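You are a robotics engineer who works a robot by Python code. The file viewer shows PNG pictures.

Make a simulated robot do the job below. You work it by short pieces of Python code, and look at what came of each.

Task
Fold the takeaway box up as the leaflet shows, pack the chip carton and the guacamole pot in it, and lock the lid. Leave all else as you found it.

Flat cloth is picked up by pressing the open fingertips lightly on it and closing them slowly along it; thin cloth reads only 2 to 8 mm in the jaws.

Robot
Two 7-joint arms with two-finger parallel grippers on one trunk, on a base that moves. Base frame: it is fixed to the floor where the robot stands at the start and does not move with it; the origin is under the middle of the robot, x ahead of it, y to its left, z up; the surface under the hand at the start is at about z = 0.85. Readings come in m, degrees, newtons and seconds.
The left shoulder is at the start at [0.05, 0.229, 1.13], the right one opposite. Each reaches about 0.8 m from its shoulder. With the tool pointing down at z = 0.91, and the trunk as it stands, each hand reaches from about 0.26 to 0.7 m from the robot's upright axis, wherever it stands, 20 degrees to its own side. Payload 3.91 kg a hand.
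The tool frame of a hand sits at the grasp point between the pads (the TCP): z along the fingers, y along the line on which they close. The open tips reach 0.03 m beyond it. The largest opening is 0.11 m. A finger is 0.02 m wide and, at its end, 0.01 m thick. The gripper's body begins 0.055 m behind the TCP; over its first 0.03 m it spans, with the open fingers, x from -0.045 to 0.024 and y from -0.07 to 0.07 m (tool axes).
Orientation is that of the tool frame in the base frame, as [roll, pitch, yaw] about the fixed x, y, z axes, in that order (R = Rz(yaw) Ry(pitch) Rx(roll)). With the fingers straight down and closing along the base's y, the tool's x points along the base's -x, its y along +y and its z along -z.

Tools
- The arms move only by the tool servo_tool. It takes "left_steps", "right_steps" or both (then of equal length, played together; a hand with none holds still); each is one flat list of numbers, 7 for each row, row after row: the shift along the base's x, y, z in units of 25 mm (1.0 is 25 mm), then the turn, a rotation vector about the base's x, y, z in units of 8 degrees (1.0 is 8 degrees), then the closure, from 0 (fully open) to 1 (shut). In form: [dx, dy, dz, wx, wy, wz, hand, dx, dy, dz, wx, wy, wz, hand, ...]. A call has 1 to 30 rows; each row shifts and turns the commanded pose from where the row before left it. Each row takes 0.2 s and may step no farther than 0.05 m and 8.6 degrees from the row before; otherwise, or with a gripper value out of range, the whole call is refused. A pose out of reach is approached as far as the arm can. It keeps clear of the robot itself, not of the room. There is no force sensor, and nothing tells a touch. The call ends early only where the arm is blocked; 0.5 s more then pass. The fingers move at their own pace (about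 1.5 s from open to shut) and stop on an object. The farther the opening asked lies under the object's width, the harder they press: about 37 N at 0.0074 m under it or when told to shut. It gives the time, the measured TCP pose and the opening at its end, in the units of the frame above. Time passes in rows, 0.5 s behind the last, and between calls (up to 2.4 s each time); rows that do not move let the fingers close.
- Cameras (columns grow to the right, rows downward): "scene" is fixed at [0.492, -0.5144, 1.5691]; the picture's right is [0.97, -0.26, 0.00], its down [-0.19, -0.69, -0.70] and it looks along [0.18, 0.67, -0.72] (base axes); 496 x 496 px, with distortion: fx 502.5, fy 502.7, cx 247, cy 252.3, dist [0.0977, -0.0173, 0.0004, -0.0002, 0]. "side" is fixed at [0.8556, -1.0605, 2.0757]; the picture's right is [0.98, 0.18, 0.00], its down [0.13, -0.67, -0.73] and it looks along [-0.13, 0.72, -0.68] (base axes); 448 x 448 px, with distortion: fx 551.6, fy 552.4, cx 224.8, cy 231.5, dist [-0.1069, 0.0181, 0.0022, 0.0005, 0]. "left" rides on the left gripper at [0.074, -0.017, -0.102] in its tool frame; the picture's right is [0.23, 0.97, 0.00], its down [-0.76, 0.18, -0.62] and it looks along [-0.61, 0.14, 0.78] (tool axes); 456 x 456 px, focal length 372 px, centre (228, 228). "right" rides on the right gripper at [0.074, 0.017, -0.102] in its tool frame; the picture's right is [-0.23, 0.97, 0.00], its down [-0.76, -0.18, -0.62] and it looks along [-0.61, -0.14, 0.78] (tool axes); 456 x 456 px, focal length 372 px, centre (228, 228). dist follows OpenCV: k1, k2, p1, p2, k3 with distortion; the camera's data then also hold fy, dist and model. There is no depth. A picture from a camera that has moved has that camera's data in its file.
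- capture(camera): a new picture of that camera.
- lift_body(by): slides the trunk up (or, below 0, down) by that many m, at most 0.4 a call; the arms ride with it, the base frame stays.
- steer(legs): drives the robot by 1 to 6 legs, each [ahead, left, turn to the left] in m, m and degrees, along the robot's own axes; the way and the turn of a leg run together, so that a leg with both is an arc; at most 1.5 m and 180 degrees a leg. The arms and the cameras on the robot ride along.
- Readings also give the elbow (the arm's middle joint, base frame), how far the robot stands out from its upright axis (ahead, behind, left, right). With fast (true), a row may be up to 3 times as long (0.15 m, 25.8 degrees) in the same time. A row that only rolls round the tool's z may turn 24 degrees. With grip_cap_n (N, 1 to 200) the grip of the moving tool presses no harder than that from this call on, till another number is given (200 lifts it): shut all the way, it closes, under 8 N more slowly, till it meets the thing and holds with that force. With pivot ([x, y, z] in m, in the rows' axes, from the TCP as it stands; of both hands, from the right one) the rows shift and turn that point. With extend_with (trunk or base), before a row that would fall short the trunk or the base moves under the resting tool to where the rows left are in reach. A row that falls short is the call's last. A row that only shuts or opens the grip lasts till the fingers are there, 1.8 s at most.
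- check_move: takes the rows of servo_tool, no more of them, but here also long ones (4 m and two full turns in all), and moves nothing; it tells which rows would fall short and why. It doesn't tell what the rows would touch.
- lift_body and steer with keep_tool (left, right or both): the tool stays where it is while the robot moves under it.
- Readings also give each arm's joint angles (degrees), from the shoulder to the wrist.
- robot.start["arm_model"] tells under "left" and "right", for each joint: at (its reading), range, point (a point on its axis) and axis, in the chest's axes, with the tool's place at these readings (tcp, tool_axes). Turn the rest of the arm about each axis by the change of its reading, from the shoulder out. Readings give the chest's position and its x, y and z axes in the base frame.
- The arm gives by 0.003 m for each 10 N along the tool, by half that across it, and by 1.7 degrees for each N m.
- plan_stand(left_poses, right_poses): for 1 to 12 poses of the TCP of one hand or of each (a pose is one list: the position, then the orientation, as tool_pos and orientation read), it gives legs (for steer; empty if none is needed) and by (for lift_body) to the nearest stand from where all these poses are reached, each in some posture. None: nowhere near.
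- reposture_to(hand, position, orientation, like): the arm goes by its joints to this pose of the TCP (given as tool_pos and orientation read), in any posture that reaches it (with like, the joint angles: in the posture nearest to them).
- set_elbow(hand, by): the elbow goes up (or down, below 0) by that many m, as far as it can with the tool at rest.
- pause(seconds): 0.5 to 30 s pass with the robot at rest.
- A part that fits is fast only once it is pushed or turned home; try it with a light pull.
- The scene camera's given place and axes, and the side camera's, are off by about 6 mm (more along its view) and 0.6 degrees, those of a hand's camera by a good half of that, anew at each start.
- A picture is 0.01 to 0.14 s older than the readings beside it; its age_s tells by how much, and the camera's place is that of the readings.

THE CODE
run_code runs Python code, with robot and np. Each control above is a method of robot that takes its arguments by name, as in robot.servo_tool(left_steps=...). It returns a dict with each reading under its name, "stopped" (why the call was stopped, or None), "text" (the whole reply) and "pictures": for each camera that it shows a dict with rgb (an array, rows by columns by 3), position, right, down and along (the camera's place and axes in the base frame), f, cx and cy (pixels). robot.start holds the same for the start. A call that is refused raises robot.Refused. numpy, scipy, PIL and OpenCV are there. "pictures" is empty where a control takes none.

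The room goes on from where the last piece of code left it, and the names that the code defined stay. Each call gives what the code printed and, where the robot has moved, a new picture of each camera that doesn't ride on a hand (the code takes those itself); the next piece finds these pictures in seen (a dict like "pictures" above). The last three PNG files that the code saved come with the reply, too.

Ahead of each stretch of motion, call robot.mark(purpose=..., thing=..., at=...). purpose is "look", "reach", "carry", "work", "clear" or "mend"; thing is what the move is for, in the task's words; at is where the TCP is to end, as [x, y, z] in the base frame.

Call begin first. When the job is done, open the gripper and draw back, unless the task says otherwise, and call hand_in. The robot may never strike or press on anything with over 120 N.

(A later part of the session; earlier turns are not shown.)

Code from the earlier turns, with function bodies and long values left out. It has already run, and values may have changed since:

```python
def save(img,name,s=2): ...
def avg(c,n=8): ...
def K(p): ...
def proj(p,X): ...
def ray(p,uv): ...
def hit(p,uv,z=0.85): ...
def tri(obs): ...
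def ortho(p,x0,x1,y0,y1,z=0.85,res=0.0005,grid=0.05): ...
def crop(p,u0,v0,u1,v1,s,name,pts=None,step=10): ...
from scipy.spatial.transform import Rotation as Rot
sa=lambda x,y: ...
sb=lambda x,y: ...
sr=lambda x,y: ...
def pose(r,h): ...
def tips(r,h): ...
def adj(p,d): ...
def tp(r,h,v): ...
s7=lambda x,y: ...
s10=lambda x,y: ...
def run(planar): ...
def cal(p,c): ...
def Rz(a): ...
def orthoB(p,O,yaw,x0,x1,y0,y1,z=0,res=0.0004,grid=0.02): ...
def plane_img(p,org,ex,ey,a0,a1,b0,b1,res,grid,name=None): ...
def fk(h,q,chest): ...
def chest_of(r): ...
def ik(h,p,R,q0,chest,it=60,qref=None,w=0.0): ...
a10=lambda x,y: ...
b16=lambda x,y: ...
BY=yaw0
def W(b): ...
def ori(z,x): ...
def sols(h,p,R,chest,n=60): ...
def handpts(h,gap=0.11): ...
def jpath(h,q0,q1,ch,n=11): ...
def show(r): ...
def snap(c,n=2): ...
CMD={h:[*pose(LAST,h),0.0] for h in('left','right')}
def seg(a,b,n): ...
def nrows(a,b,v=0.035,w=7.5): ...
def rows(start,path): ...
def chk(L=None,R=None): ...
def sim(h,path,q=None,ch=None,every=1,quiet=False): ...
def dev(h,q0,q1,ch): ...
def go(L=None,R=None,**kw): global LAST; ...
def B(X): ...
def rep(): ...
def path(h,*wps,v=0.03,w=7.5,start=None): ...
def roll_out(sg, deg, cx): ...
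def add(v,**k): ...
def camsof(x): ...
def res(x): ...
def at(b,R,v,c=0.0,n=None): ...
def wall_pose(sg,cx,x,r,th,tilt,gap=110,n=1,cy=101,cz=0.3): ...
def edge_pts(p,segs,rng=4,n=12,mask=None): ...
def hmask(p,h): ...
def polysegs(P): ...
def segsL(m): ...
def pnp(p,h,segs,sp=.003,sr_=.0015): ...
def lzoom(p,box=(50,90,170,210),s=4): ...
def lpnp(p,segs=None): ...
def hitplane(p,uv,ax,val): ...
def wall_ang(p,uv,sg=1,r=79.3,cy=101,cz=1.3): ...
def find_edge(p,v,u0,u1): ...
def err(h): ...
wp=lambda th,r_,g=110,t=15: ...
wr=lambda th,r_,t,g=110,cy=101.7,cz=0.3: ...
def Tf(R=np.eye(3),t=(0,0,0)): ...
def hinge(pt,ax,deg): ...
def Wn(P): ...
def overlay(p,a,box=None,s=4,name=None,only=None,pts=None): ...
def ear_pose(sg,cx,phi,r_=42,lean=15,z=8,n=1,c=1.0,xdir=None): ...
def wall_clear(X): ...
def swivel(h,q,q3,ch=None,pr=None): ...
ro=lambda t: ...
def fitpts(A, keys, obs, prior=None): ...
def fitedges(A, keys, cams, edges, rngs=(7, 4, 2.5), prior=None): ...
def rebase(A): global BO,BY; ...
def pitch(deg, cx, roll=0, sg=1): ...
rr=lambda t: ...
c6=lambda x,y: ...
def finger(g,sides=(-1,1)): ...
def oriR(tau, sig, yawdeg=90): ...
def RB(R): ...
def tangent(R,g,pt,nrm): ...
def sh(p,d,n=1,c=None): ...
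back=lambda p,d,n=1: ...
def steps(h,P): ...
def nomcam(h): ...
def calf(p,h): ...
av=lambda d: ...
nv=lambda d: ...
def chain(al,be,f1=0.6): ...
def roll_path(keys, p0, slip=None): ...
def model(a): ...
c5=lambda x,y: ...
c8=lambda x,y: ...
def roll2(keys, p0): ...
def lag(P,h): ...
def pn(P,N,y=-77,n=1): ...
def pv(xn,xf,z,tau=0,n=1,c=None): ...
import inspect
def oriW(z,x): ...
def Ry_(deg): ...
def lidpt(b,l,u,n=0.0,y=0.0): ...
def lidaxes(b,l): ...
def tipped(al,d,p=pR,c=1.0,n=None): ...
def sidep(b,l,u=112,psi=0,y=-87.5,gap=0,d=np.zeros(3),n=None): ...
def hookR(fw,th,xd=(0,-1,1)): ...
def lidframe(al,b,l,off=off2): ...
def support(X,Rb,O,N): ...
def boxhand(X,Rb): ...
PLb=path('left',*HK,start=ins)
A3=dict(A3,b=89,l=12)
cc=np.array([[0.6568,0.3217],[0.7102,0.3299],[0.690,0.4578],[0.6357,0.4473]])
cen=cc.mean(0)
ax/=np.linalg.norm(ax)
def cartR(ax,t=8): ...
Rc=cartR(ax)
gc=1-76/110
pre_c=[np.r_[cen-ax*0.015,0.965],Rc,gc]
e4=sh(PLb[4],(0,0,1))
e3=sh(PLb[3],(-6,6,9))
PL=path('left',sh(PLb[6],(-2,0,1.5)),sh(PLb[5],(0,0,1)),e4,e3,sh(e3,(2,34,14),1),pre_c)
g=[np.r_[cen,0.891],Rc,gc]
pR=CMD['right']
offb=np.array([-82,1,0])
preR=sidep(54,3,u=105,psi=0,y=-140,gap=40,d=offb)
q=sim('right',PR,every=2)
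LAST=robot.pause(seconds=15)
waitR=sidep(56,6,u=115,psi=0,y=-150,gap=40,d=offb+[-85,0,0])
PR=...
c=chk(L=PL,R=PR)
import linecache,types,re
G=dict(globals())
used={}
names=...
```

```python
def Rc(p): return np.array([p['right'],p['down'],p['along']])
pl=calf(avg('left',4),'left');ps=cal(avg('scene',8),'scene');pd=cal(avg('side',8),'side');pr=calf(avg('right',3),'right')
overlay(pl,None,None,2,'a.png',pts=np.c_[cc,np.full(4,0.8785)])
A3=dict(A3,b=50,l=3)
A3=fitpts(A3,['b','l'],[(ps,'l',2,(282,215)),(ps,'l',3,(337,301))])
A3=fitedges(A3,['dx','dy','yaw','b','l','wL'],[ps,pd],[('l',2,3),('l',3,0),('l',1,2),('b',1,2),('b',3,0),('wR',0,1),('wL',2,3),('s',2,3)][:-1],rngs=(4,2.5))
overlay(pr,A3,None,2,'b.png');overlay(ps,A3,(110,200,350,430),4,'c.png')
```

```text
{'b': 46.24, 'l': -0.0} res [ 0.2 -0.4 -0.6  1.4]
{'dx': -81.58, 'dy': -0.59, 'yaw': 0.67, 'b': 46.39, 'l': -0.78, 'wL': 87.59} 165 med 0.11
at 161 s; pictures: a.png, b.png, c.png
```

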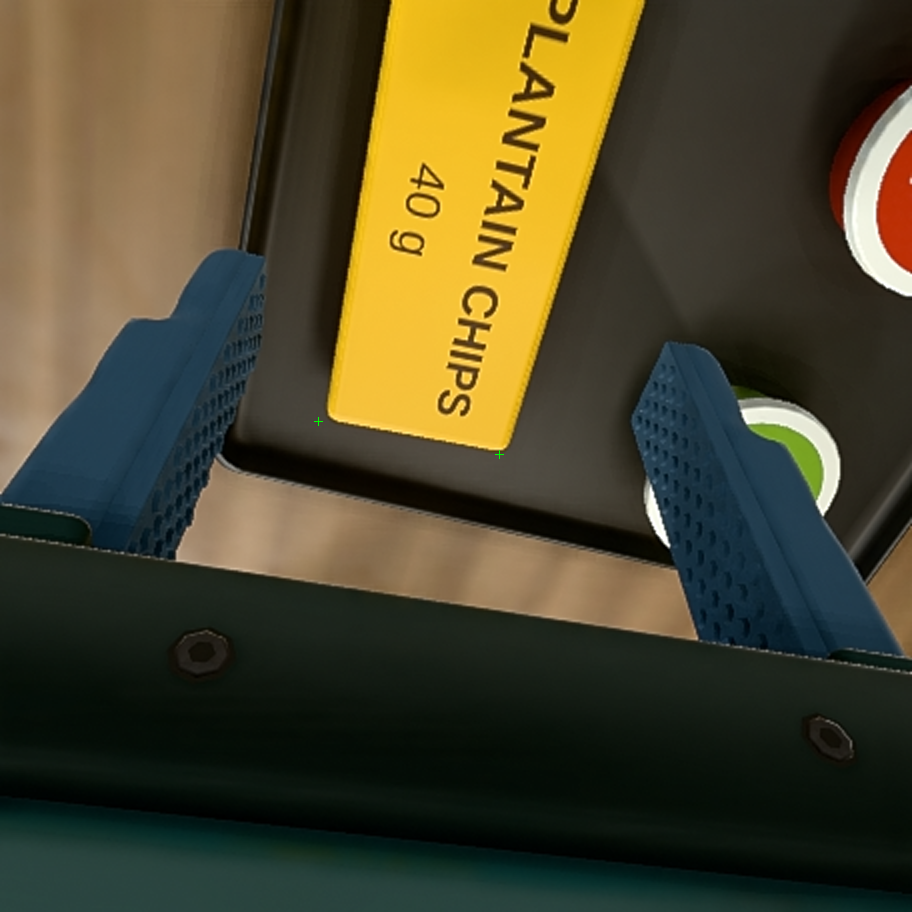

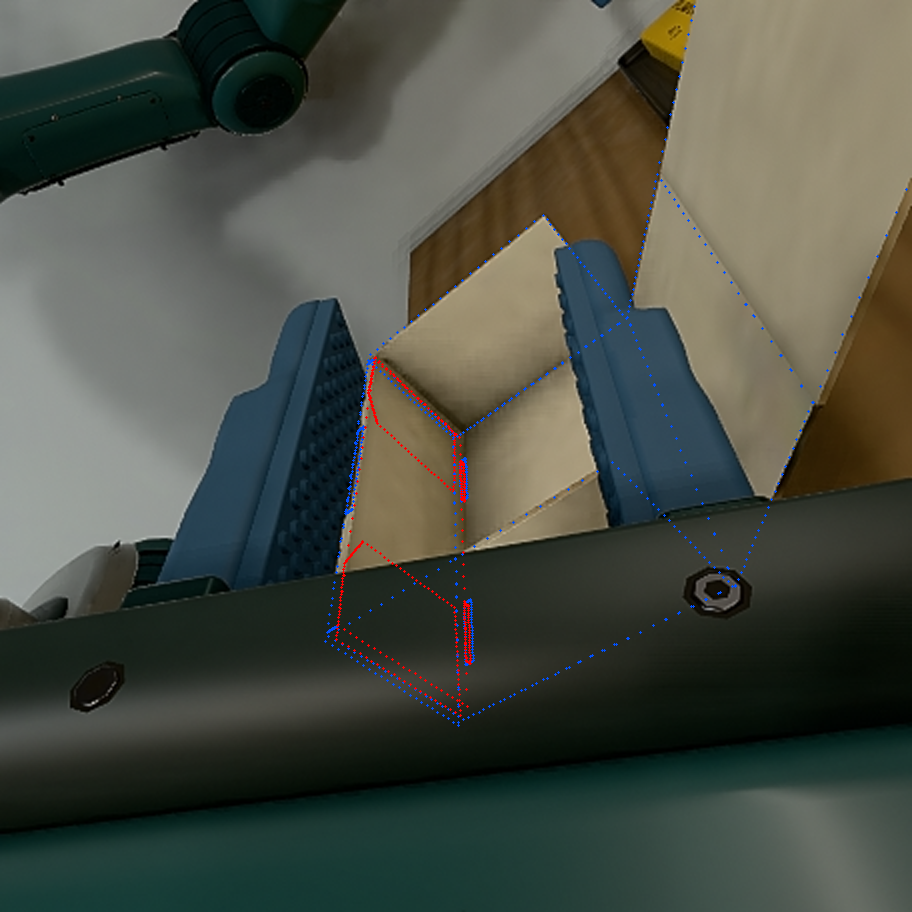

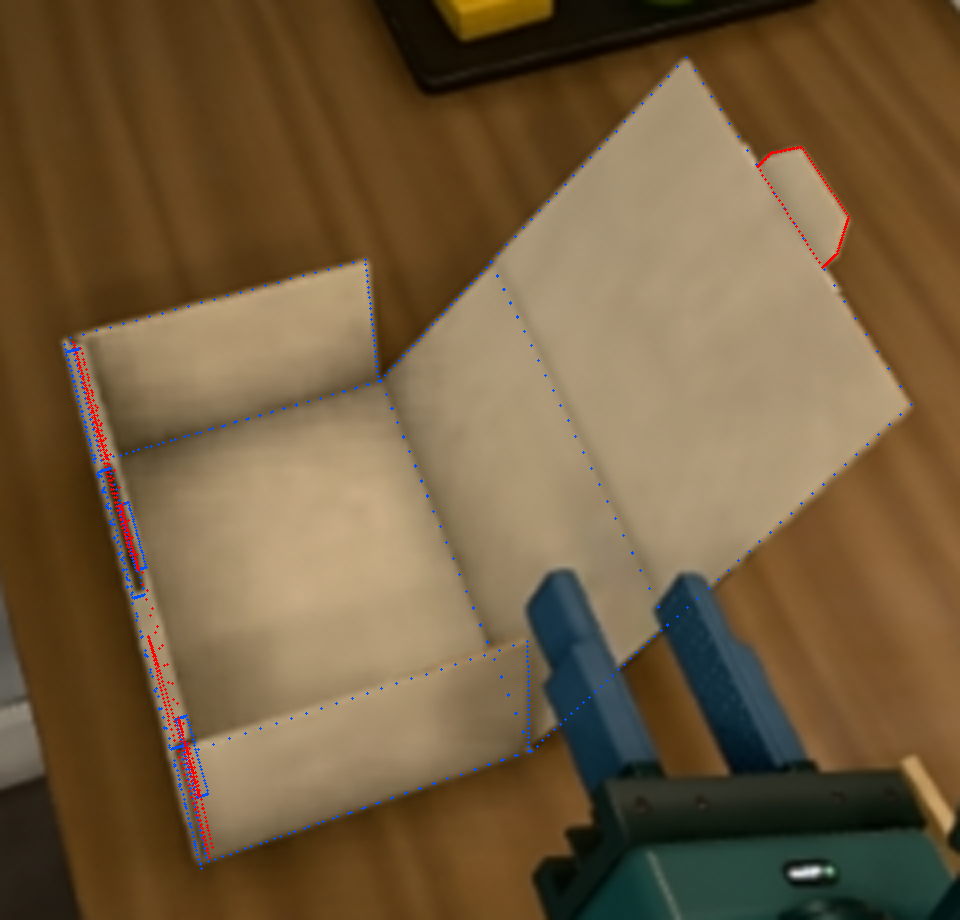

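```python
A=rebase(dict(A3,dy=A3['dy']-0.0));print(A)
crop(ps,185,140,320,230,8,'a.png');crop(pd,230,170,315,228,12,'b.png')
for z in(0.875,0.8785,0.882):
    Q=[hit(pl,sr(*uv),z) for uv in[(327,420),(509,453),(643,0),(389,0)]];Q=np.array(Q)
    print(z,Q[:,:2].round(4).tolist(),'w',np.linalg.norm(Q[0]-Q[1]).round(4),'angles',np.degrees(np.arctan2(*(Q[3]-Q[0])[1::-1])).round(1),np.degrees(np.arctan2(*(Q[2]-Q[1])[1::-1])).round(1),np.degrees(np.arctan2(*(Q[1]-Q[0])[1::-1])).round(1))
print('tray rim',[hit(pl,sr(*uv),0.863).round(4) for uv in[(276,0),(247,245),(240,472),(660,563)]])
```

```text
frame [ 0.446  -0.0144  0.8512] 5.87
{'wL': 87.59, 'wR': 89.17, 'eR': 88.46, 'eL': 90.45, 'dx': 0, 'dy': 0, 'yaw': 0, 'f': 90, 's': 90, 'i': 90, 'dz': 0, 'b': 46.39, 'l': -0.78, 't': 0}
0.875 [[0.6591, 0.321], [0.7138, 0.3296], [0.6934, 0.4481], [0.6408, 0.4266]] w 0.0554 angles 99.9 99.8 9.0
0.8785 [[0.6589, 0.3229], [0.7126, 0.3314], [0.6926, 0.4477], [0.6409, 0.4266]] w 0.0544 angles 99.9 99.8 9.0
0.882 [[0.6587, 0.3248], [0.7114, 0.3331], [0.6917, 0.4473], [0.641, 0.4266]] w 0.0534 angles 99.9 99.8 9.0
tray rim [array([0.616 , 0.4166, 0.863 ]), array([0.6237, 0.3583, 0.863 ]), array([0.6395, 0.2864, 0.863 ]), array([0.7877, 0.301 , 0.863 ])]
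at 161 s; pictures: a.png, b.png
```

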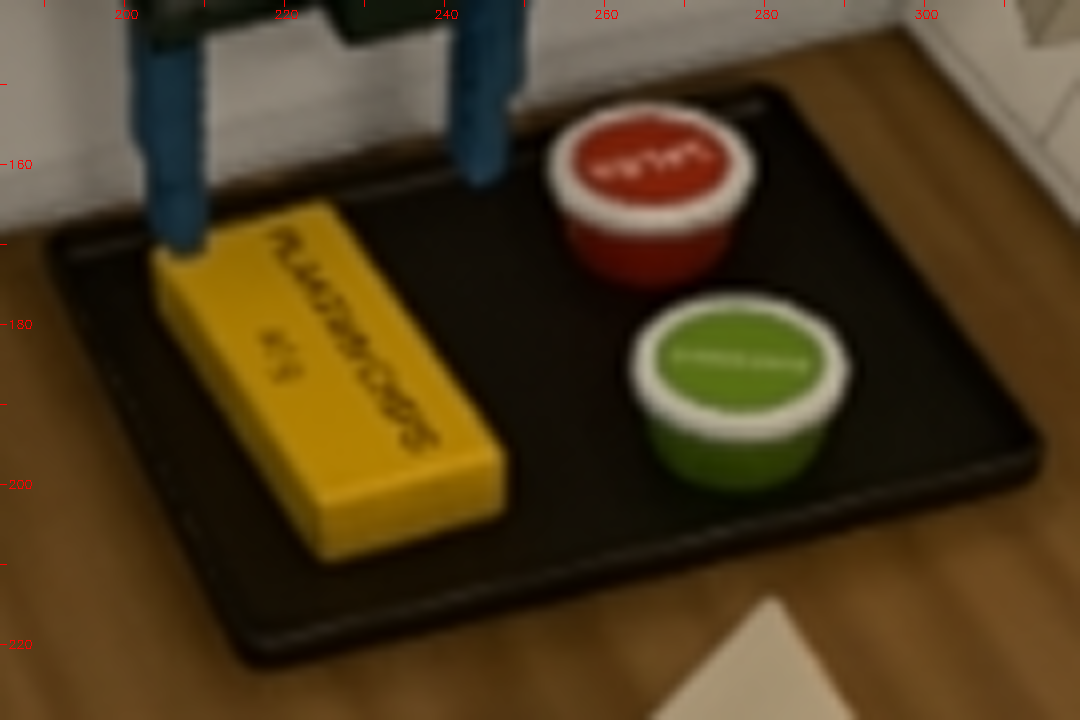

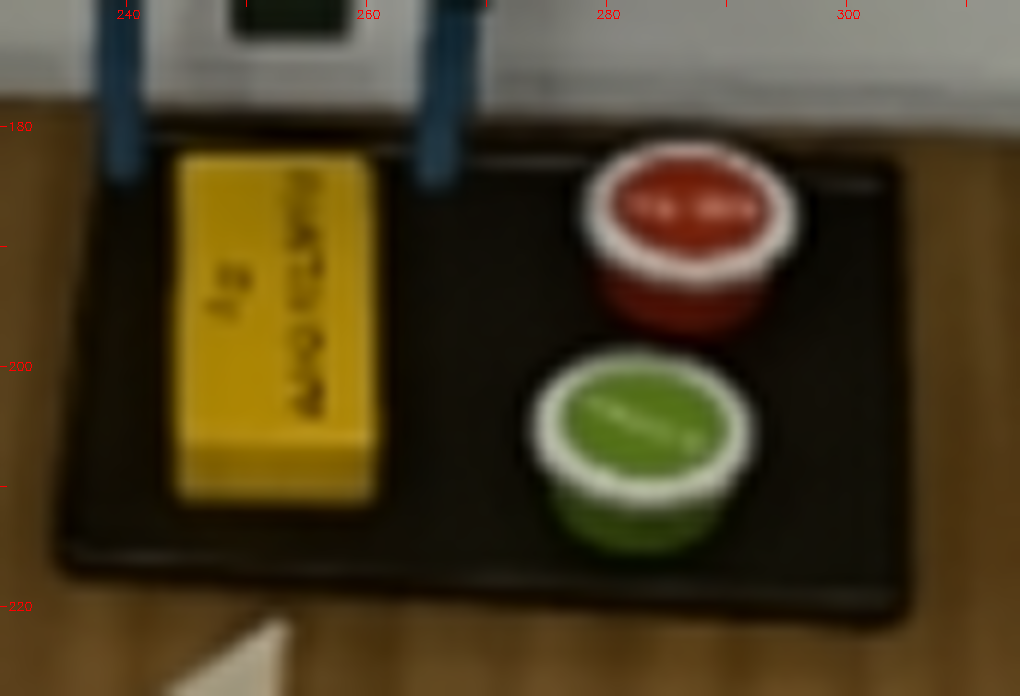

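```python
axc=np.array([np.cos(np.radians(99.8)),np.sin(np.radians(99.8))]);Rcart=cartR(axc);cen=np.array([0.6742,0.3892])
tipc=np.r_[cen+axc*0.002,0.863];gpos=tipc-Rcart[:,2]*0.03
PLg=path('left',[gpos+[0,0,0.03],Rcart,1-71/110,2],[gpos,Rcart,1-71/110,2])+[[gpos,Rcart,1-71/110],[gpos,Rcart,1.0]]
q=sim('left',PLg,every=3)
# carry
dyaw=BY+np.pi/2-np.radians(99.8);Rput=Rz(dyaw)@Rcart;relc=Rz(dyaw)@(gpos-np.r_[cen,0.855])
def cput(x,y,z,c=1.0,n=None):
    o=[W((x,y,z))+relc,Rput,c];return o+[n] if n else o
PLc=path('left',[gpos+[-0.002,-0.002,0.028],Rcart,1.0,2],[gpos+[-0.025,-0.06,0.07],Rcart,1.0,2],cput(150,175,104),cput(80,0,108),cput(62,-31.5,96,n=2),start=PLg[-1],v=0.04)
print(len(PLc));q=sim('left',PLc,q=q,every=2);q=sim('left',path('left',cput(62,-31.5,2.4),start=PLc[-1]),q=q,every=3)
robot.mark(purpose='reach',thing='chip carton',at=list(gpos))
go(L=PLg,grip_cap_n=12)
pl=calf(avg('left',2),'left');save(pl['rgb'],'a.png');chk(L=PLc);
```

```text
0 [  51.   35.  -29.   63.   37. -104.  -76.] e0.000 [0.38 0.37 1.08] wall 0.06
   3 [ 48.  33. -30.  58.  36. -97. -78.] e0.000 [0.38 0.36 1.07] wall 0.07
   5 [ 48.  33. -30.  58.  36. -97. -78.] e0.000 [0.38 0.36 1.07] wall 0.07
16
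   0 [ 48.  34. -29.  60.  36. -99. -77.] e0.000 [0.38 0.37 1.07] wall 0.07
   2 [  47.   35.  -28.   70.   38. -107.  -72.] e0.000 [0.37 0.37 1.07] wall 0.06
   4 [  49.   38.  -37.   84.   47. -112.  -58.] e0.000 [0.37 0.38 1.08] wall 0.05
   6 [  51.   37.  -44.   94.   53. -115.  -45.] e0.000 [0.38 0.38 1.08] wall 0.06
   8 [  57.   36.  -55.  102.   61. -114.  -32.] e0.000 [0.4  0.37 1.1 ] wall 0.07
   10 [  62.   28.  -63.  103.   65. -114.  -19.] e0.000 [0.42 0.33 1.11] wall 0.11
   12 [  64.   17.  -68.  100.   65. -115.  -10.] e0.000 [0.44 0.28 1.1 ] wall 0.17
   14 [  64.    9.  -71.   96.   65. -114.   -5.] e0.000 [0.45 0.23 1.1 ] wall 0.21
   15 [  64.    6.  -72.   95.   64. -114.   -3.] e0.000 [0.45 0.22 1.1 ] wall 0.22
   0 [  62.    7.  -74.   94.   62. -111.   -4.] e0.000 [0.45 0.22 1.09] wall 0.22
   3 [  57.    7.  -79.   89.   56. -103.   -7.] e0.000 [0.43 0.22 1.07] wall 0.22
L box [272.1 376.7  57. ] err [ 3.6  0.7 15.5] [ 0.  -2.5  0.2] gap 0.0338 q [ 48.  34. -29.  60.  36. -97. -77.] el [0.38 0.37 1.07]
R box [ 142.1 -181.9  170.4] err [-1.7 -1.8  0.5] [ 0.  -0.2 -0.1] gap 0.0407 q [ 37.  38. -38.  73. -40.  79. -63.] el [ 0.33 -0.44  1.04]
t 167.3 chest [0.1173, -0.0277, 1.2302]
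every row is in reach
at 168 s; pictures: scene, side, a.png
```

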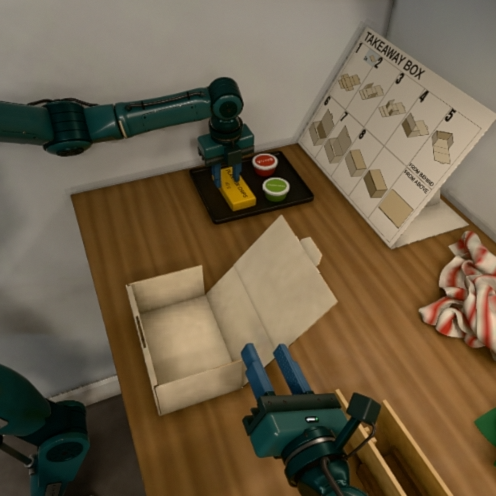

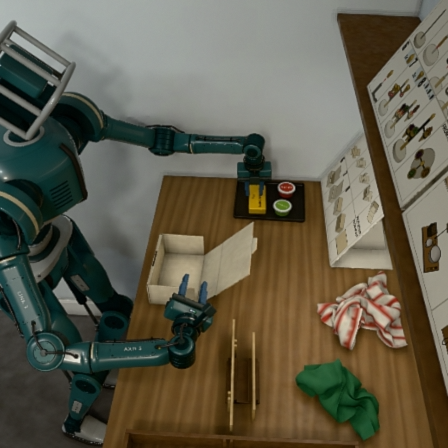

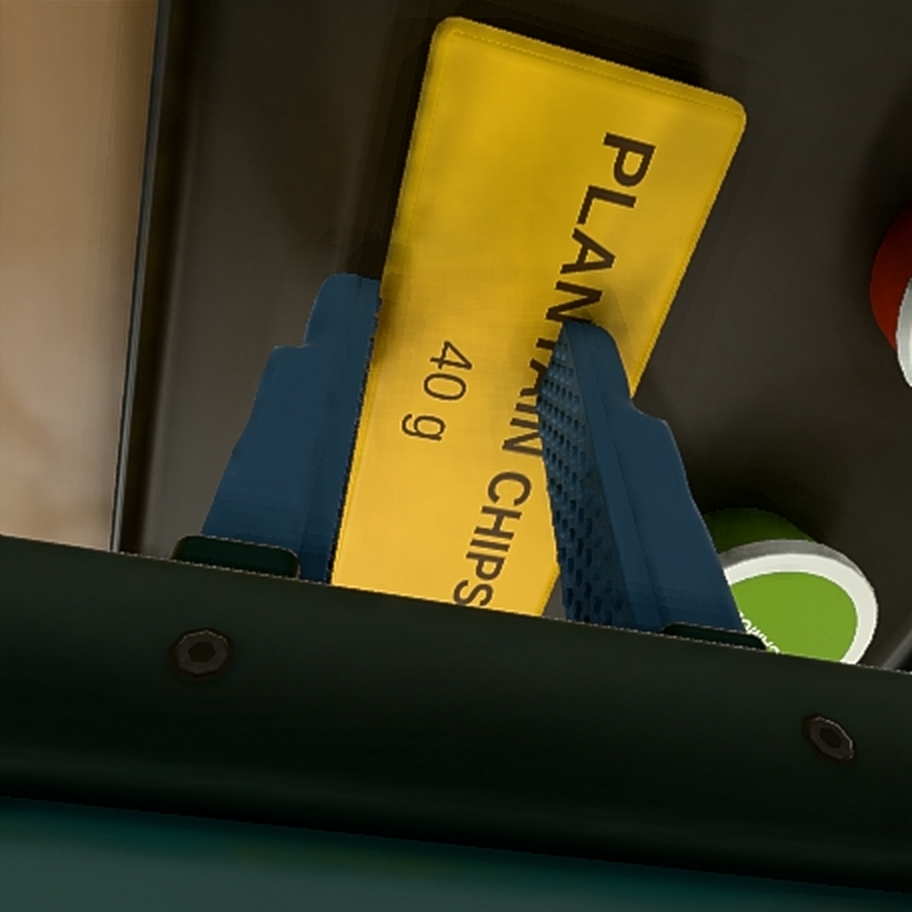

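```python
print(LAST['text'])
for p in PLg: print(p[0].round(4),round(110*(1-p[2]),1))
ps2=cal(avg('scene',6),'scene');pd2=cal(avg('side',6),'side');pl2=calf(avg('left',3),'left')
crop(ps2,185,140,320,230,8,'a.png');crop(pd2,230,170,315,228,12,'b.png')
Q=np.array([hit(pl2,sr(*uv),0.878) for uv in[(433,8),(753,103),(543,613),(335,582)]]);print(Q.round(4))
p,R=pose(LAST,'left');g=LAST['left_finger_gap']
print('tips',(p+R@[0,g/2,.03]).round(4),(p+R@[0,-g/2,.03]).round(4))
print('rim',[hit(pl2,sr(*uv),0.863).round(4) for uv in[(156,0),(110,548)]])
```

```text
time: 167.3
left_tool_pos: [0.6781, 0.3881, 0.9082]
left_orientation: [177.5, -7.6, 100.3]
left_finger_gap: 0.0338
left_joint angles: [48.1, 34.2, -28.9, 59.7, 36.2, -96.9, -77.1]
left_elbow: [0.3773, 0.3705, 1.0721]
right_tool_pos: [0.6059, -0.1809, 1.0216]
right_orientation: [-90.0, -62.2, 5.1]
right_finger_gap: 0.0407
right_joint angles: [37.1, 38.5, -38.1, 73.0, -40.1, 79.0, -63.4]
right_elbow: [0.3273, -0.4378, 1.0395]
left joints allow a turn about the tool's z of: [100.0, -280.0]
trunk travel left (down, up): [-0.451, 0.052]
robot x, y, heading: [0.1219, -0.0278, -0.0]
stands out: [0.616, 0.295, 0.495, 0.485]
chest position: [0.1173, -0.0277, 1.2302]
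chest axes: [[1.0, -0.0019, 0.0021], [0.0019, 1.0, 0.0016], [-0.0021, -0.0016, 1.0]]
[0.6751 0.3807 0.9439] 73.5
[0.6746 0.3871 0.9227] 71.0
[0.6746 0.3871 0.9077] 71.0
[0.6746 0.3871 0.8927] 71.0
[0.6746 0.3871 0.8927] 71.0
[0.6746 0.3871 0.8927] 0.0
[[0.6521 0.4405 0.878 ]
 [0.7066 0.4487 0.878 ]
 [0.7244 0.3334 0.878 ]
 [0.6737 0.3264 0.878 ]]
tips [0.6953 0.3952 0.8792] [0.662  0.3893 0.8778]
rim [array([0.6102, 0.4239, 0.863 ]), array([0.6226, 0.3063, 0.863 ])]
at 172 s; pictures: a.png, b.png
```

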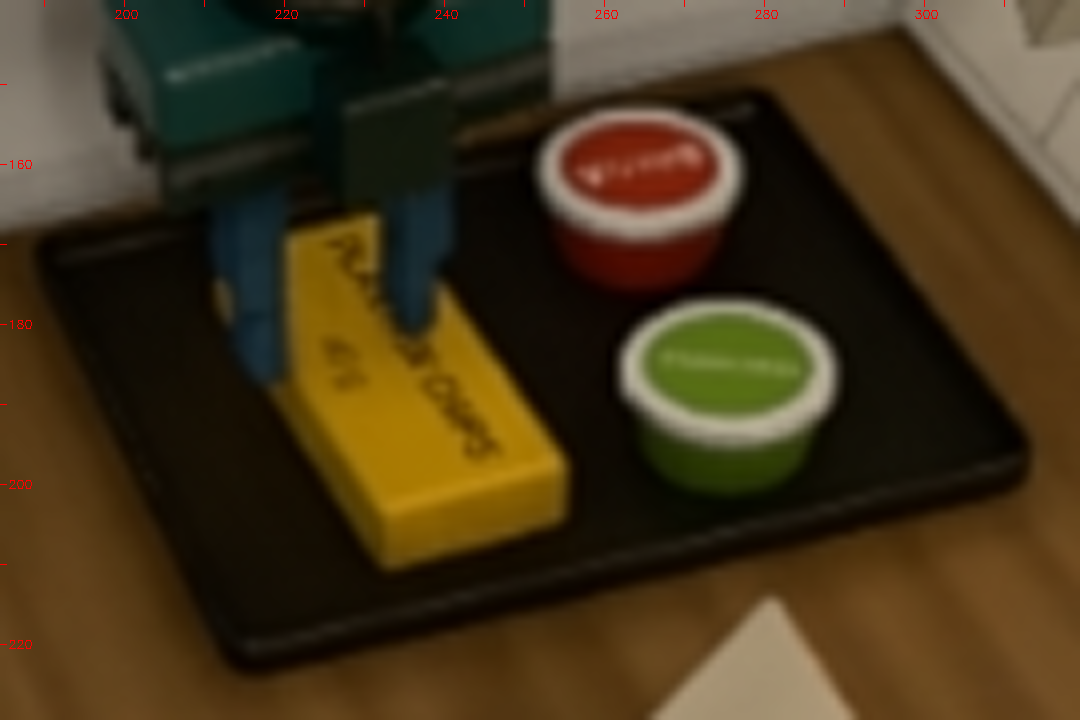

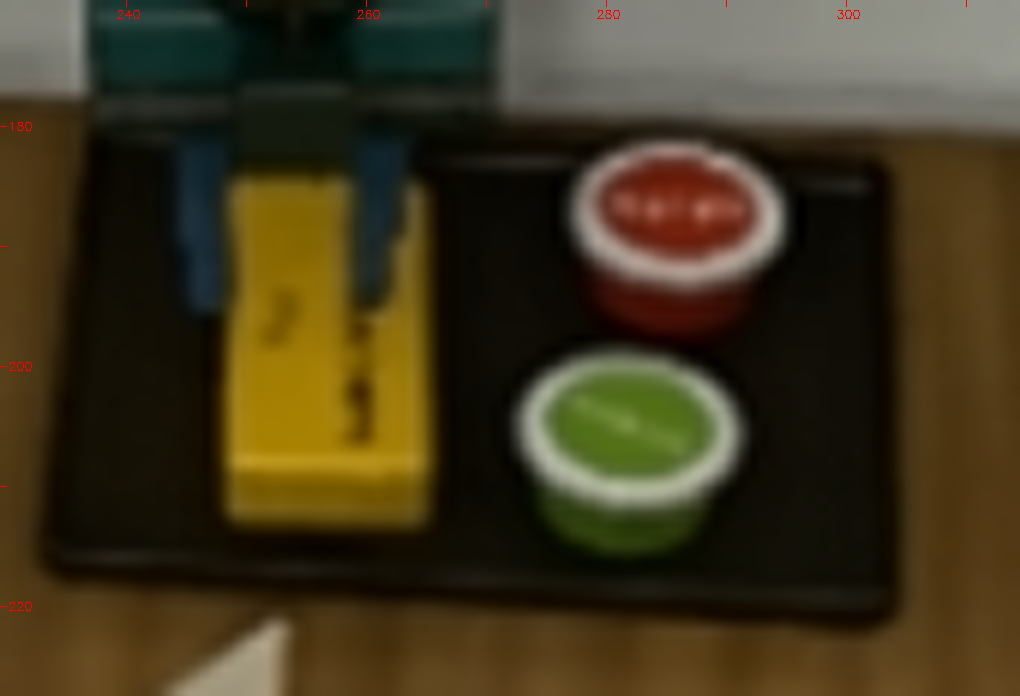

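```python
cen=np.array([0.6902,0.3815]);tipc=np.r_[cen+axc*0.002,0.863];gpos2=tipc-Rcart[:,2]*0.03
c34=1-35/110;c76=1-76/110
P=[[gpos+[0,0,0.020],Rcart,c34],[gpos+[0,0,0.030],Rcart,c34],[gpos+[0.005,-0.002,0.031],Rcart,c34],[gpos2+[0,0,0.031],Rcart,c76],[gpos2+[0,0,0.031],Rcart,c76]]
robot.mark(purpose='mend',thing='chip carton',at=list(P[-1][0]))
go(L=P,grip_cap_n=200)
pl=calf(avg('left',3),'left');ps=cal(avg('scene',6),'scene');save(pl['rgb'],'a.png');crop(ps,185,140,320,230,8,'b.png')
```

```text
L box [282.8 368.7  71.9] err [-0.8  2.  -0.6] [-0.   0.1  0.1] gap 0.0756 q [  53.   32.  -30.   55.   36. -100.  -78.] el [0.4  0.36 1.08]
R box [ 143.7 -181.9  170.7] err [-0.1 -1.8  0.8] [-0.1 -0.2  0. ] gap 0.0407 q [ 37.  38. -38.  73. -40.  79. -63.] el [ 0.33 -0.44  1.04]
t 173.6 chest [0.1198, -0.0253, 1.2316]
at 174 s; pictures: scene, side, a.png, b.png
```

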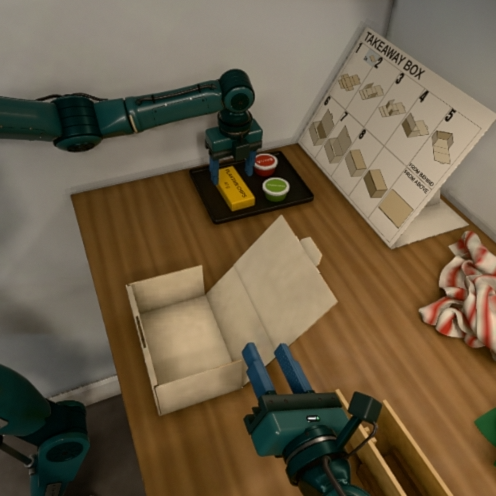

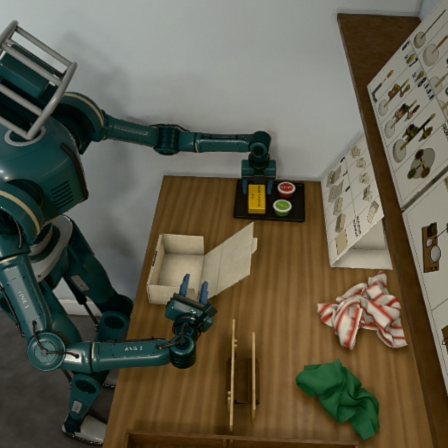

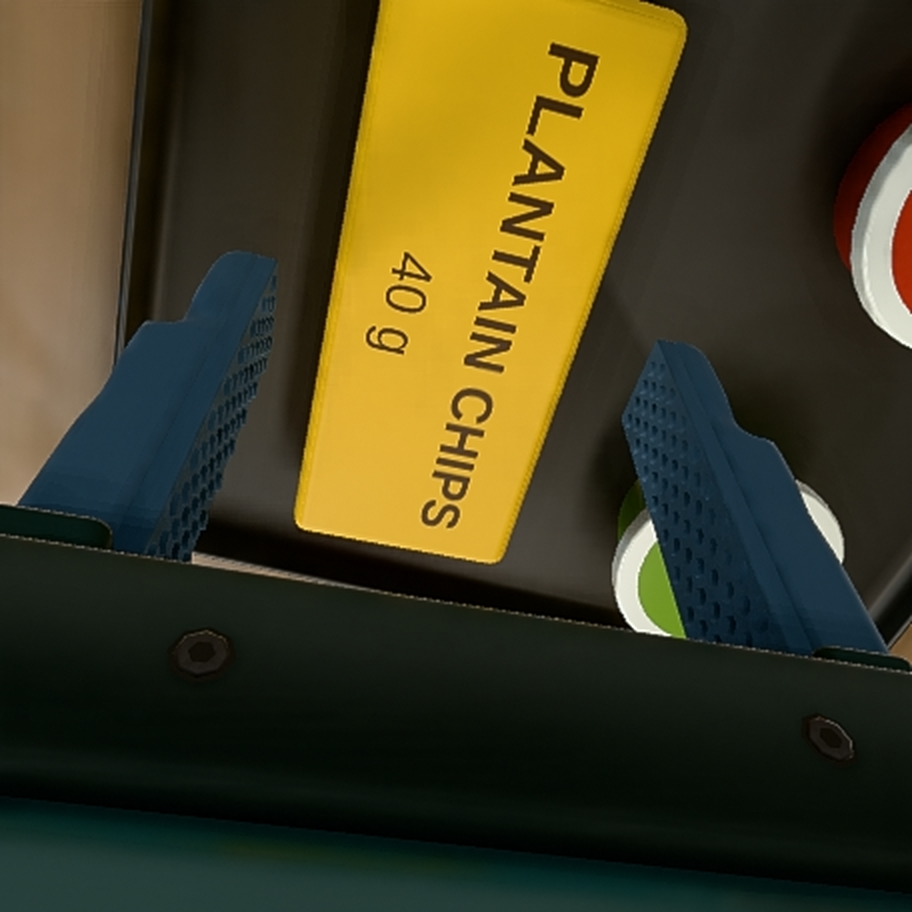

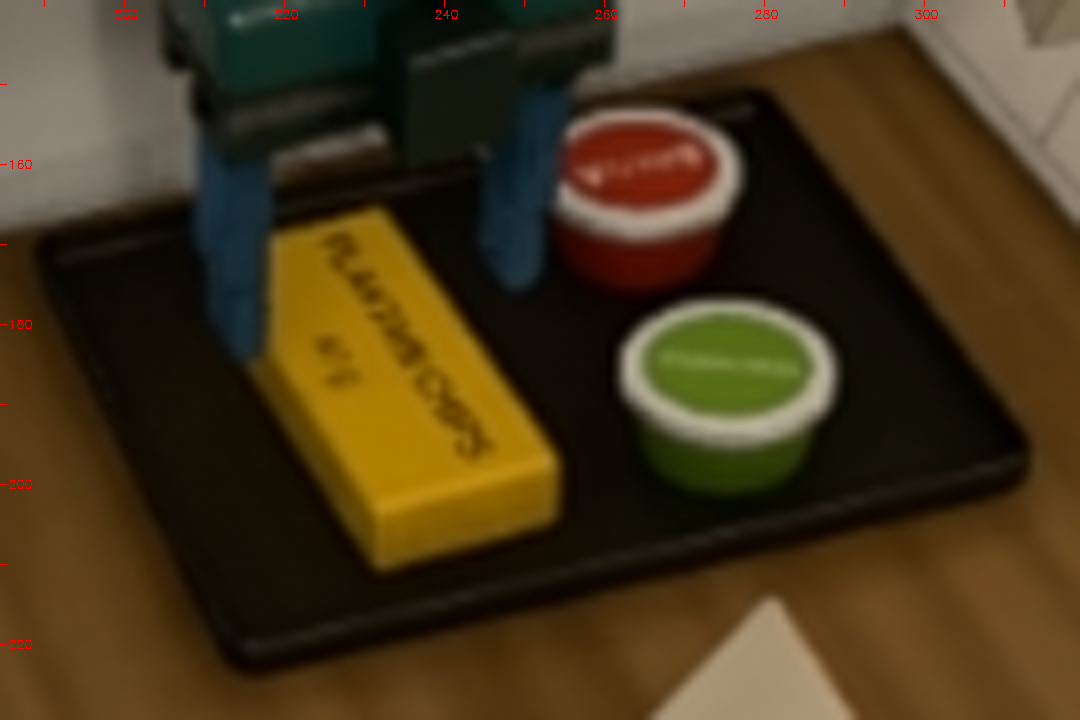

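```python
r=robot.capture(camera='left');print(r['text'][:400])
pl=calf(avg('left',3),'left')
p,R=pose(LAST,'left')
tips=np.array([p+R@[x,s*.0378,.03] for s in(1,-1) for x in(10e-3,-10e-3)])
overlay(pl,None,None,2,'a.png',pts=tips)
Q=np.array([hit(pl,sr(*uv),0.8785) for uv in[(293,529),(503,566),(692,12),(379,0)]]);print(Q.round(4),np.linalg.norm(Q[1]-Q[2]))
print('centre',((Q[0]+Q[2])/2).round(4),'tip mid',(p+R[:,2]*.03).round(4))
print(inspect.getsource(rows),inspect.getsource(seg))
```

```text
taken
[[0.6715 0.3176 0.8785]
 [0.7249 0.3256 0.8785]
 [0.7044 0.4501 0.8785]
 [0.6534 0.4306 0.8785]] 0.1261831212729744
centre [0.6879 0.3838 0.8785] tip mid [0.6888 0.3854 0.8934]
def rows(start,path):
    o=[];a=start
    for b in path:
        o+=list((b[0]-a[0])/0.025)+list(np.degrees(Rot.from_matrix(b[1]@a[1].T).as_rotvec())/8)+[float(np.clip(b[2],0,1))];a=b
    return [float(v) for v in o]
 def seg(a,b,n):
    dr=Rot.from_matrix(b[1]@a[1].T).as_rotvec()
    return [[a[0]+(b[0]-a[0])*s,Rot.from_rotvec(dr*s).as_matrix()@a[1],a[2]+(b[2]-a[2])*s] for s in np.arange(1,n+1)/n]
at 174 s; pictures: a.png
```

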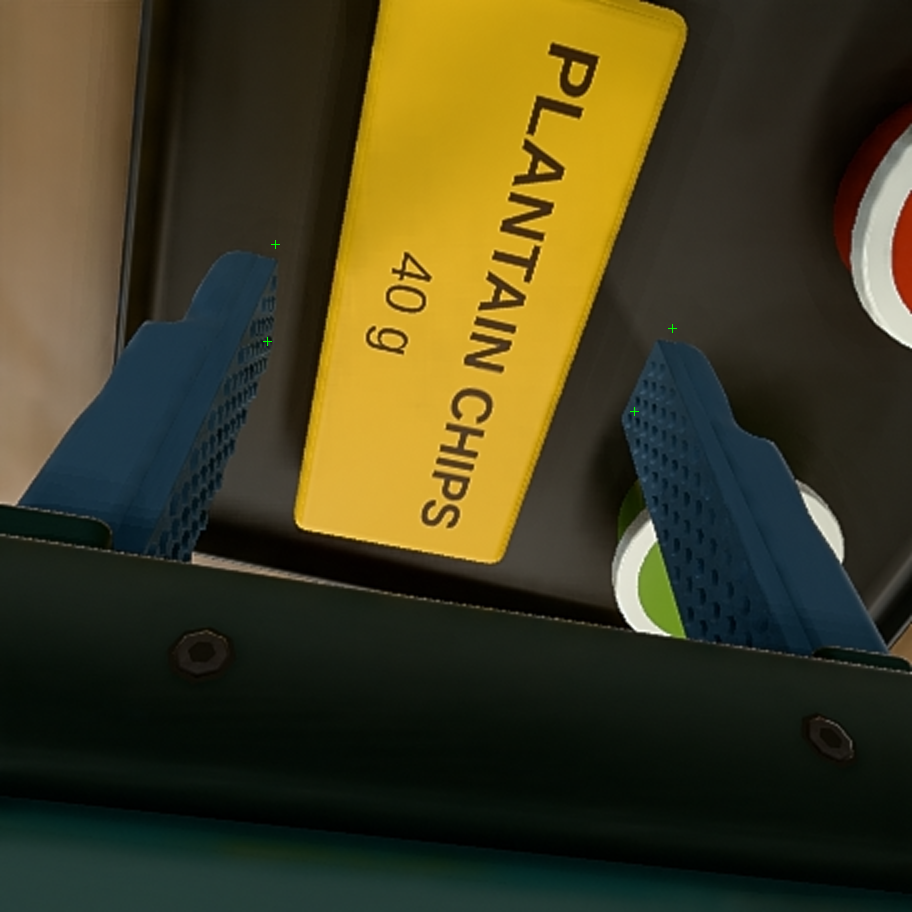

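```python
gpos2=gpos2+[-0.001,0,0];cen=np.array([0.689,0.3825])
robot.mark(purpose='reach',thing='chip carton',at=list(gpos2))
go(L=path('left',[gpos2,Rcart,c76,2]))
if err('left')[0]<4 and LAST['left_finger_gap']>0.07:
    go(L=[[gpos2,Rcart,1.0]],grip_cap_n=12)
pl=calf(avg('left',2),'left');save(pl['rgb'],'a.png')
```

```text
L box [281.8 369.1  39.9] err [-0.8  2.2 -1.6] [-0.   0.1  0.2] gap 0.0756 q [ 52.  31. -31.  52.  35. -96. -79.] el [0.39 0.35 1.07]
R box [ 143.7 -181.9  170.5] err [-0.1 -1.8  0.6] [-0.1 -0.2  0.1] gap 0.0407 q [ 37.  38. -38.  73. -40.  79. -63.] el [ 0.33 -0.44  1.04]
t 174.6 chest [0.1198, -0.0254, 1.2316]
L box [281.8 369.   40.4] err [-0.9  2.1 -1.1] [-0.   0.1  0.2] gap 0.0549 q [ 52.  31. -31.  52.  35. -96. -79.] el [0.39 0.35 1.07]
R box [ 143.6 -182.   170.4] err [-0.2 -1.9  0.5] [-0.1 -0.2  0.1] gap 0.0407 q [ 37.  38. -38.  73. -40.  79. -63.] el [ 0.33 -0.44  1.04]
t 176.4 chest [0.1196, -0.0255, 1.2316]
at 176 s; pictures: scene, side, a.png
```

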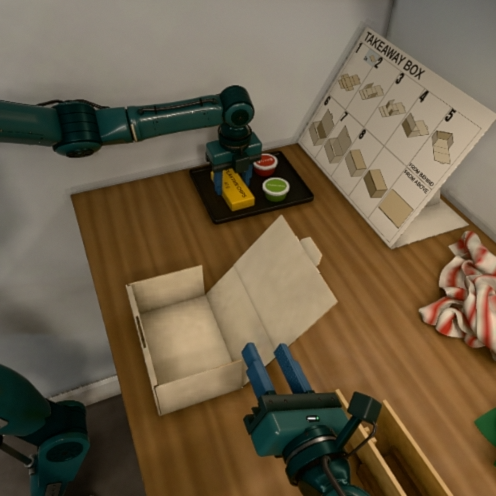

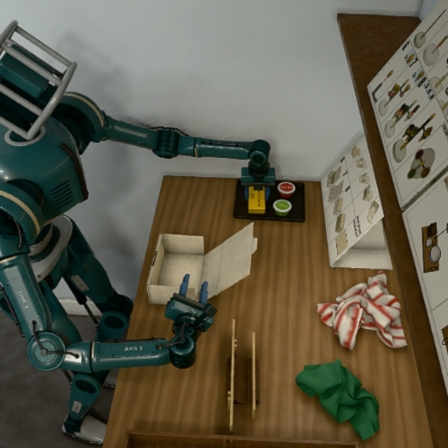

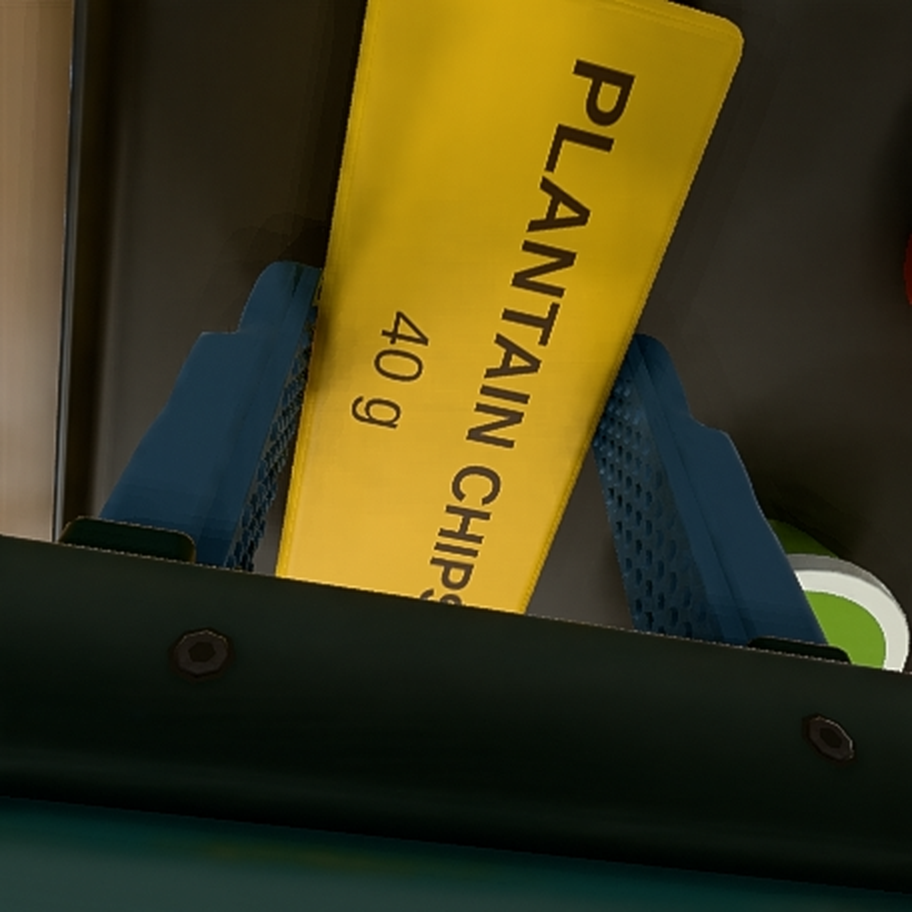

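```python
dyaw=BY+np.pi/2-np.radians(99.8);Rput=Rz(dyaw)@Rcart;relc=Rz(dyaw)@(gpos2-np.r_[cen,0.855])
PLc=path('left',[gpos2+[-0.002,-0.002,0.028],Rcart,1.0,2],[gpos2+[-0.03,-0.06,0.07],Rcart,1.0,2],cput(165,185,102),cput(80,0,104),cput(62,-31.5,94,n=2),v=0.04)
q=sim('left',PLc,every=3);c=chk(L=PLc)
if 'every row is in reach' in c['text']:
    robot.mark(purpose='carry',thing='chip carton',at=list(cput(62,-31.5,2.4)[0]))
    go(L=PLc)
    pl=calf(avg('left',3),'left');ps=cal(avg('scene',6),'scene');pd=cal(avg('side',6),'side')
    cpts=Wn(np.array([(62+a,-31.5+b,94+c) for a in(-27.3,27.3) for b in(-63.5,63.5) for c in(0,23.5)]))
    overlay(pl,A,None,2,'a.png',pts=cpts);overlay(ps,A,(110,200,350,430),4,'b.png',pts=cpts)
```

```text
0 [ 52.  31. -31.  54.  35. -98. -78.] e0.000 [0.39 0.36 1.08] wall 0.08
   3 [  49.   32.  -29.   75.   37. -112.  -67.] e0.000 [0.38 0.36 1.07] wall 0.07
   6 [  53.   36.  -47.   94.   55. -115.  -43.] e0.000 [0.39 0.37 1.09] wall 0.06
   9 [  60.   29.  -61.  101.   63. -114.  -24.] e0.000 [0.42 0.34 1.1 ] wall 0.10
   12 [  63.   16.  -68.   99.   64. -115.  -10.] e0.000 [0.44 0.27 1.1 ] wall 0.17
   15 [  63.    6.  -72.   95.   63. -114.   -3.] e0.000 [0.45 0.22 1.1 ] wall 0.23
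every row is in reach
L box [ 62.7 -33.9 130.4] err [ 0.7  0.8 -1.3] [ 0.  -0.1 -0.2] gap 0.0549 q [  76.    9.  -86.   95.   77. -101.    1.] el [0.47 0.23 1.16]
R box [ 143.8 -181.7  170.4] err [ 0.  -1.6  0.5] [-0.1 -0.2  0. ] gap 0.0407 q [ 38.  39. -39.  73. -39.  79. -64.] el [ 0.33 -0.44  1.04]
t 180.2 chest [0.1199, -0.0252, 1.2315]
at 180 s; pictures: scene, side, a.png, b.png
```

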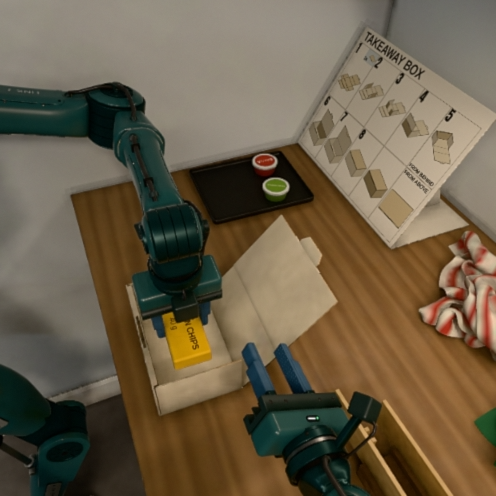

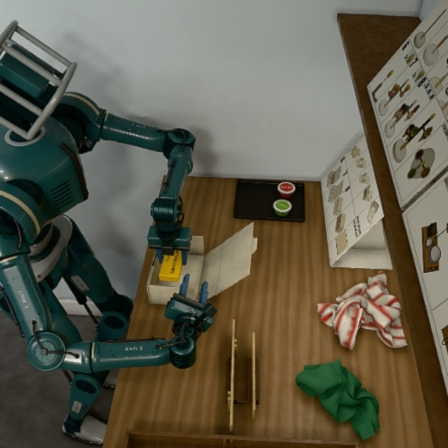

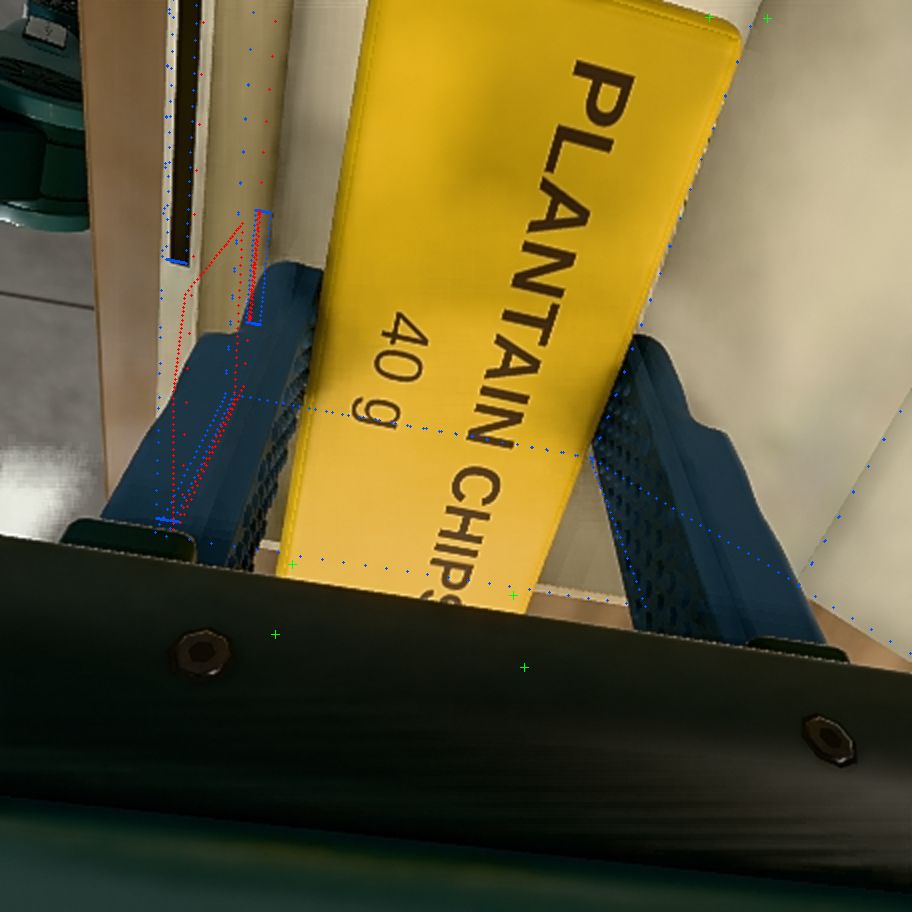

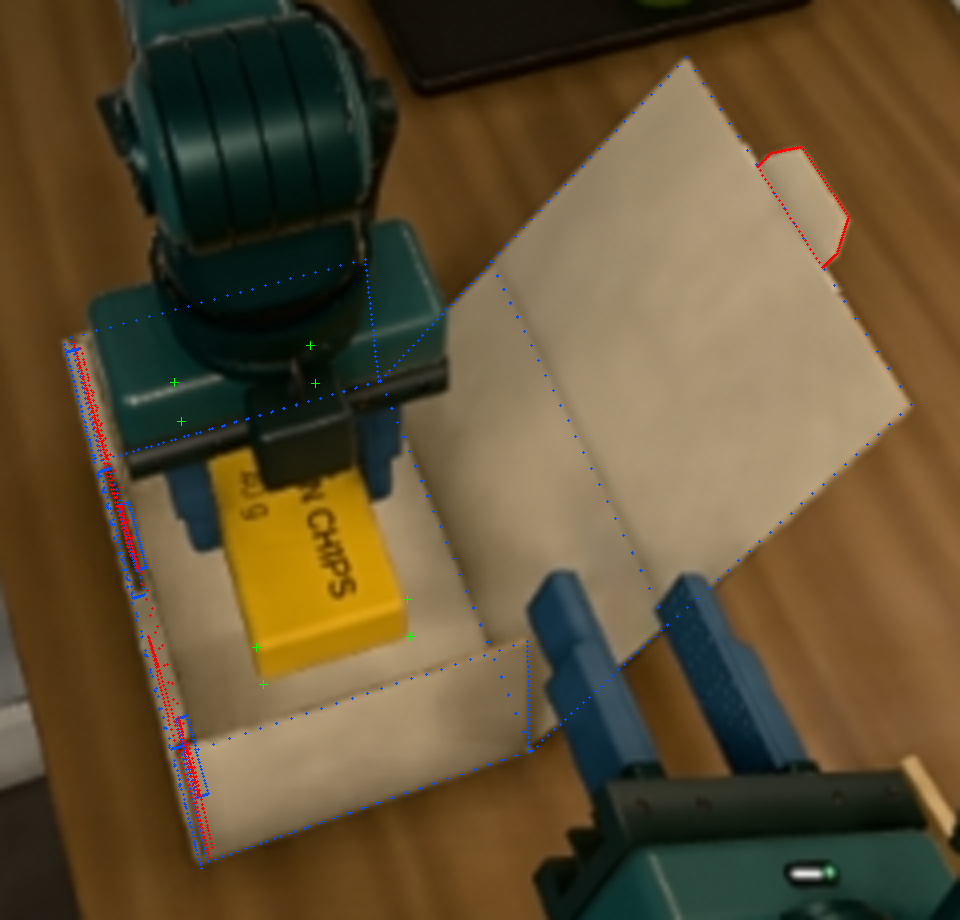

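```python
go(L=path('left',cput(62,-31.5,20,n=3),cput(62,-31.5,1.2,n=2)))
def potR(az,t=13):
    d=np.array([np.cos(az),np.sin(az),0]);return oriW(d*np.sin(np.radians(t))+[0,0,-np.cos(np.radians(t))],-d)
AZ=np.radians(12);Rp=potR(AZ);potc=np.array([0.7787,0.346]);c72=1-73/110;c64=1-64/110
def potpose(xy,zrim,R,c,n=None):
    o=[np.r_[xy,zrim]-R[:,2]*0.021,R,c];return o+[n] if n else o
gp=potpose(potc,0.881,Rp,c72);prep=[gp[0]+[-0.022,-0.004,0.052],Rp,c72]
up=cput(62,-31.5,100,c64,3);Rm=Rot.from_rotvec(Rot.from_matrix(Rp@Rput.T).as_rotvec()*0.45).as_matrix()@Rput
PL=path('left',cput(62,-31.5,1.2,c64,1),cput(62,-31.5,5,c64,1),up,[W((120,175,140)),Rm,c64],[prep[0],Rp,c64],v=0.04)
for p in PL[7:]: p[2]=c72
print(len(PL));q=sim('left',PL,every=3);q=sim('left',path('left',gp,start=prep),q=q);c=chk(L=PL)
ok=err('left')[0]<4 and 'every row is in reach' in c['text'];print(ok)
```

```text
L box [ 61.  -33.   40.2] err [-1.   1.7  1.3] [ 0.  -0.2 -0.3] gap 0.0549 q [ 68.   8. -92.  89.  68. -92.  -2.] el [0.46 0.23 1.11]
R box [ 143.3 -181.8  170.7] err [-0.5 -1.7  0.8] [-0.1 -0.2  0. ] gap 0.0407 q [ 38.  39. -39.  73. -39.  79. -64.] el [ 0.34 -0.44  1.04]
t 181.5 chest [0.1193, -0.0252, 1.2317]
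19
   0 [ 68.   8. -92.  88.  68. -92.  -2.] e0.000 [0.46 0.22 1.12] wall 0.22
   3 [ 74.   8. -87.  93.  74. -99.   1.] e0.000 [0.47 0.23 1.15] wall 0.22
   6 [  75.   22.  -83.  104.   76. -101.   11.] e0.000 [0.45 0.3  1.16] wall 0.14
   9 [ 72.  42. -79. 112.  74. -96.  20.] e0.000 [0.4  0.4  1.16] wall 0.04
   12 [ 70.  50. -76. 103.  72. -89.  23.] e0.000 [0.37 0.43 1.16] wall 0.01
   15 [ 70.  48. -73.  82.  70. -83.  26.] e0.000 [0.38 0.42 1.16] wall 0.02
   18 [ 72.  38. -71.  53.  69. -76.  26.] e0.000 [0.41 0.38 1.16] wall 0.06
   0 [ 71.  34. -71.  45.  69. -72.  22.] e0.000 [0.42 0.36 1.15] wall 0.08
   1 [ 70.  29. -71.  33.  69. -68.  17.] e0.000 [0.44 0.34 1.14] wall 0.11
every row is in reach
True
at 181 s; pictures: scene, side
```

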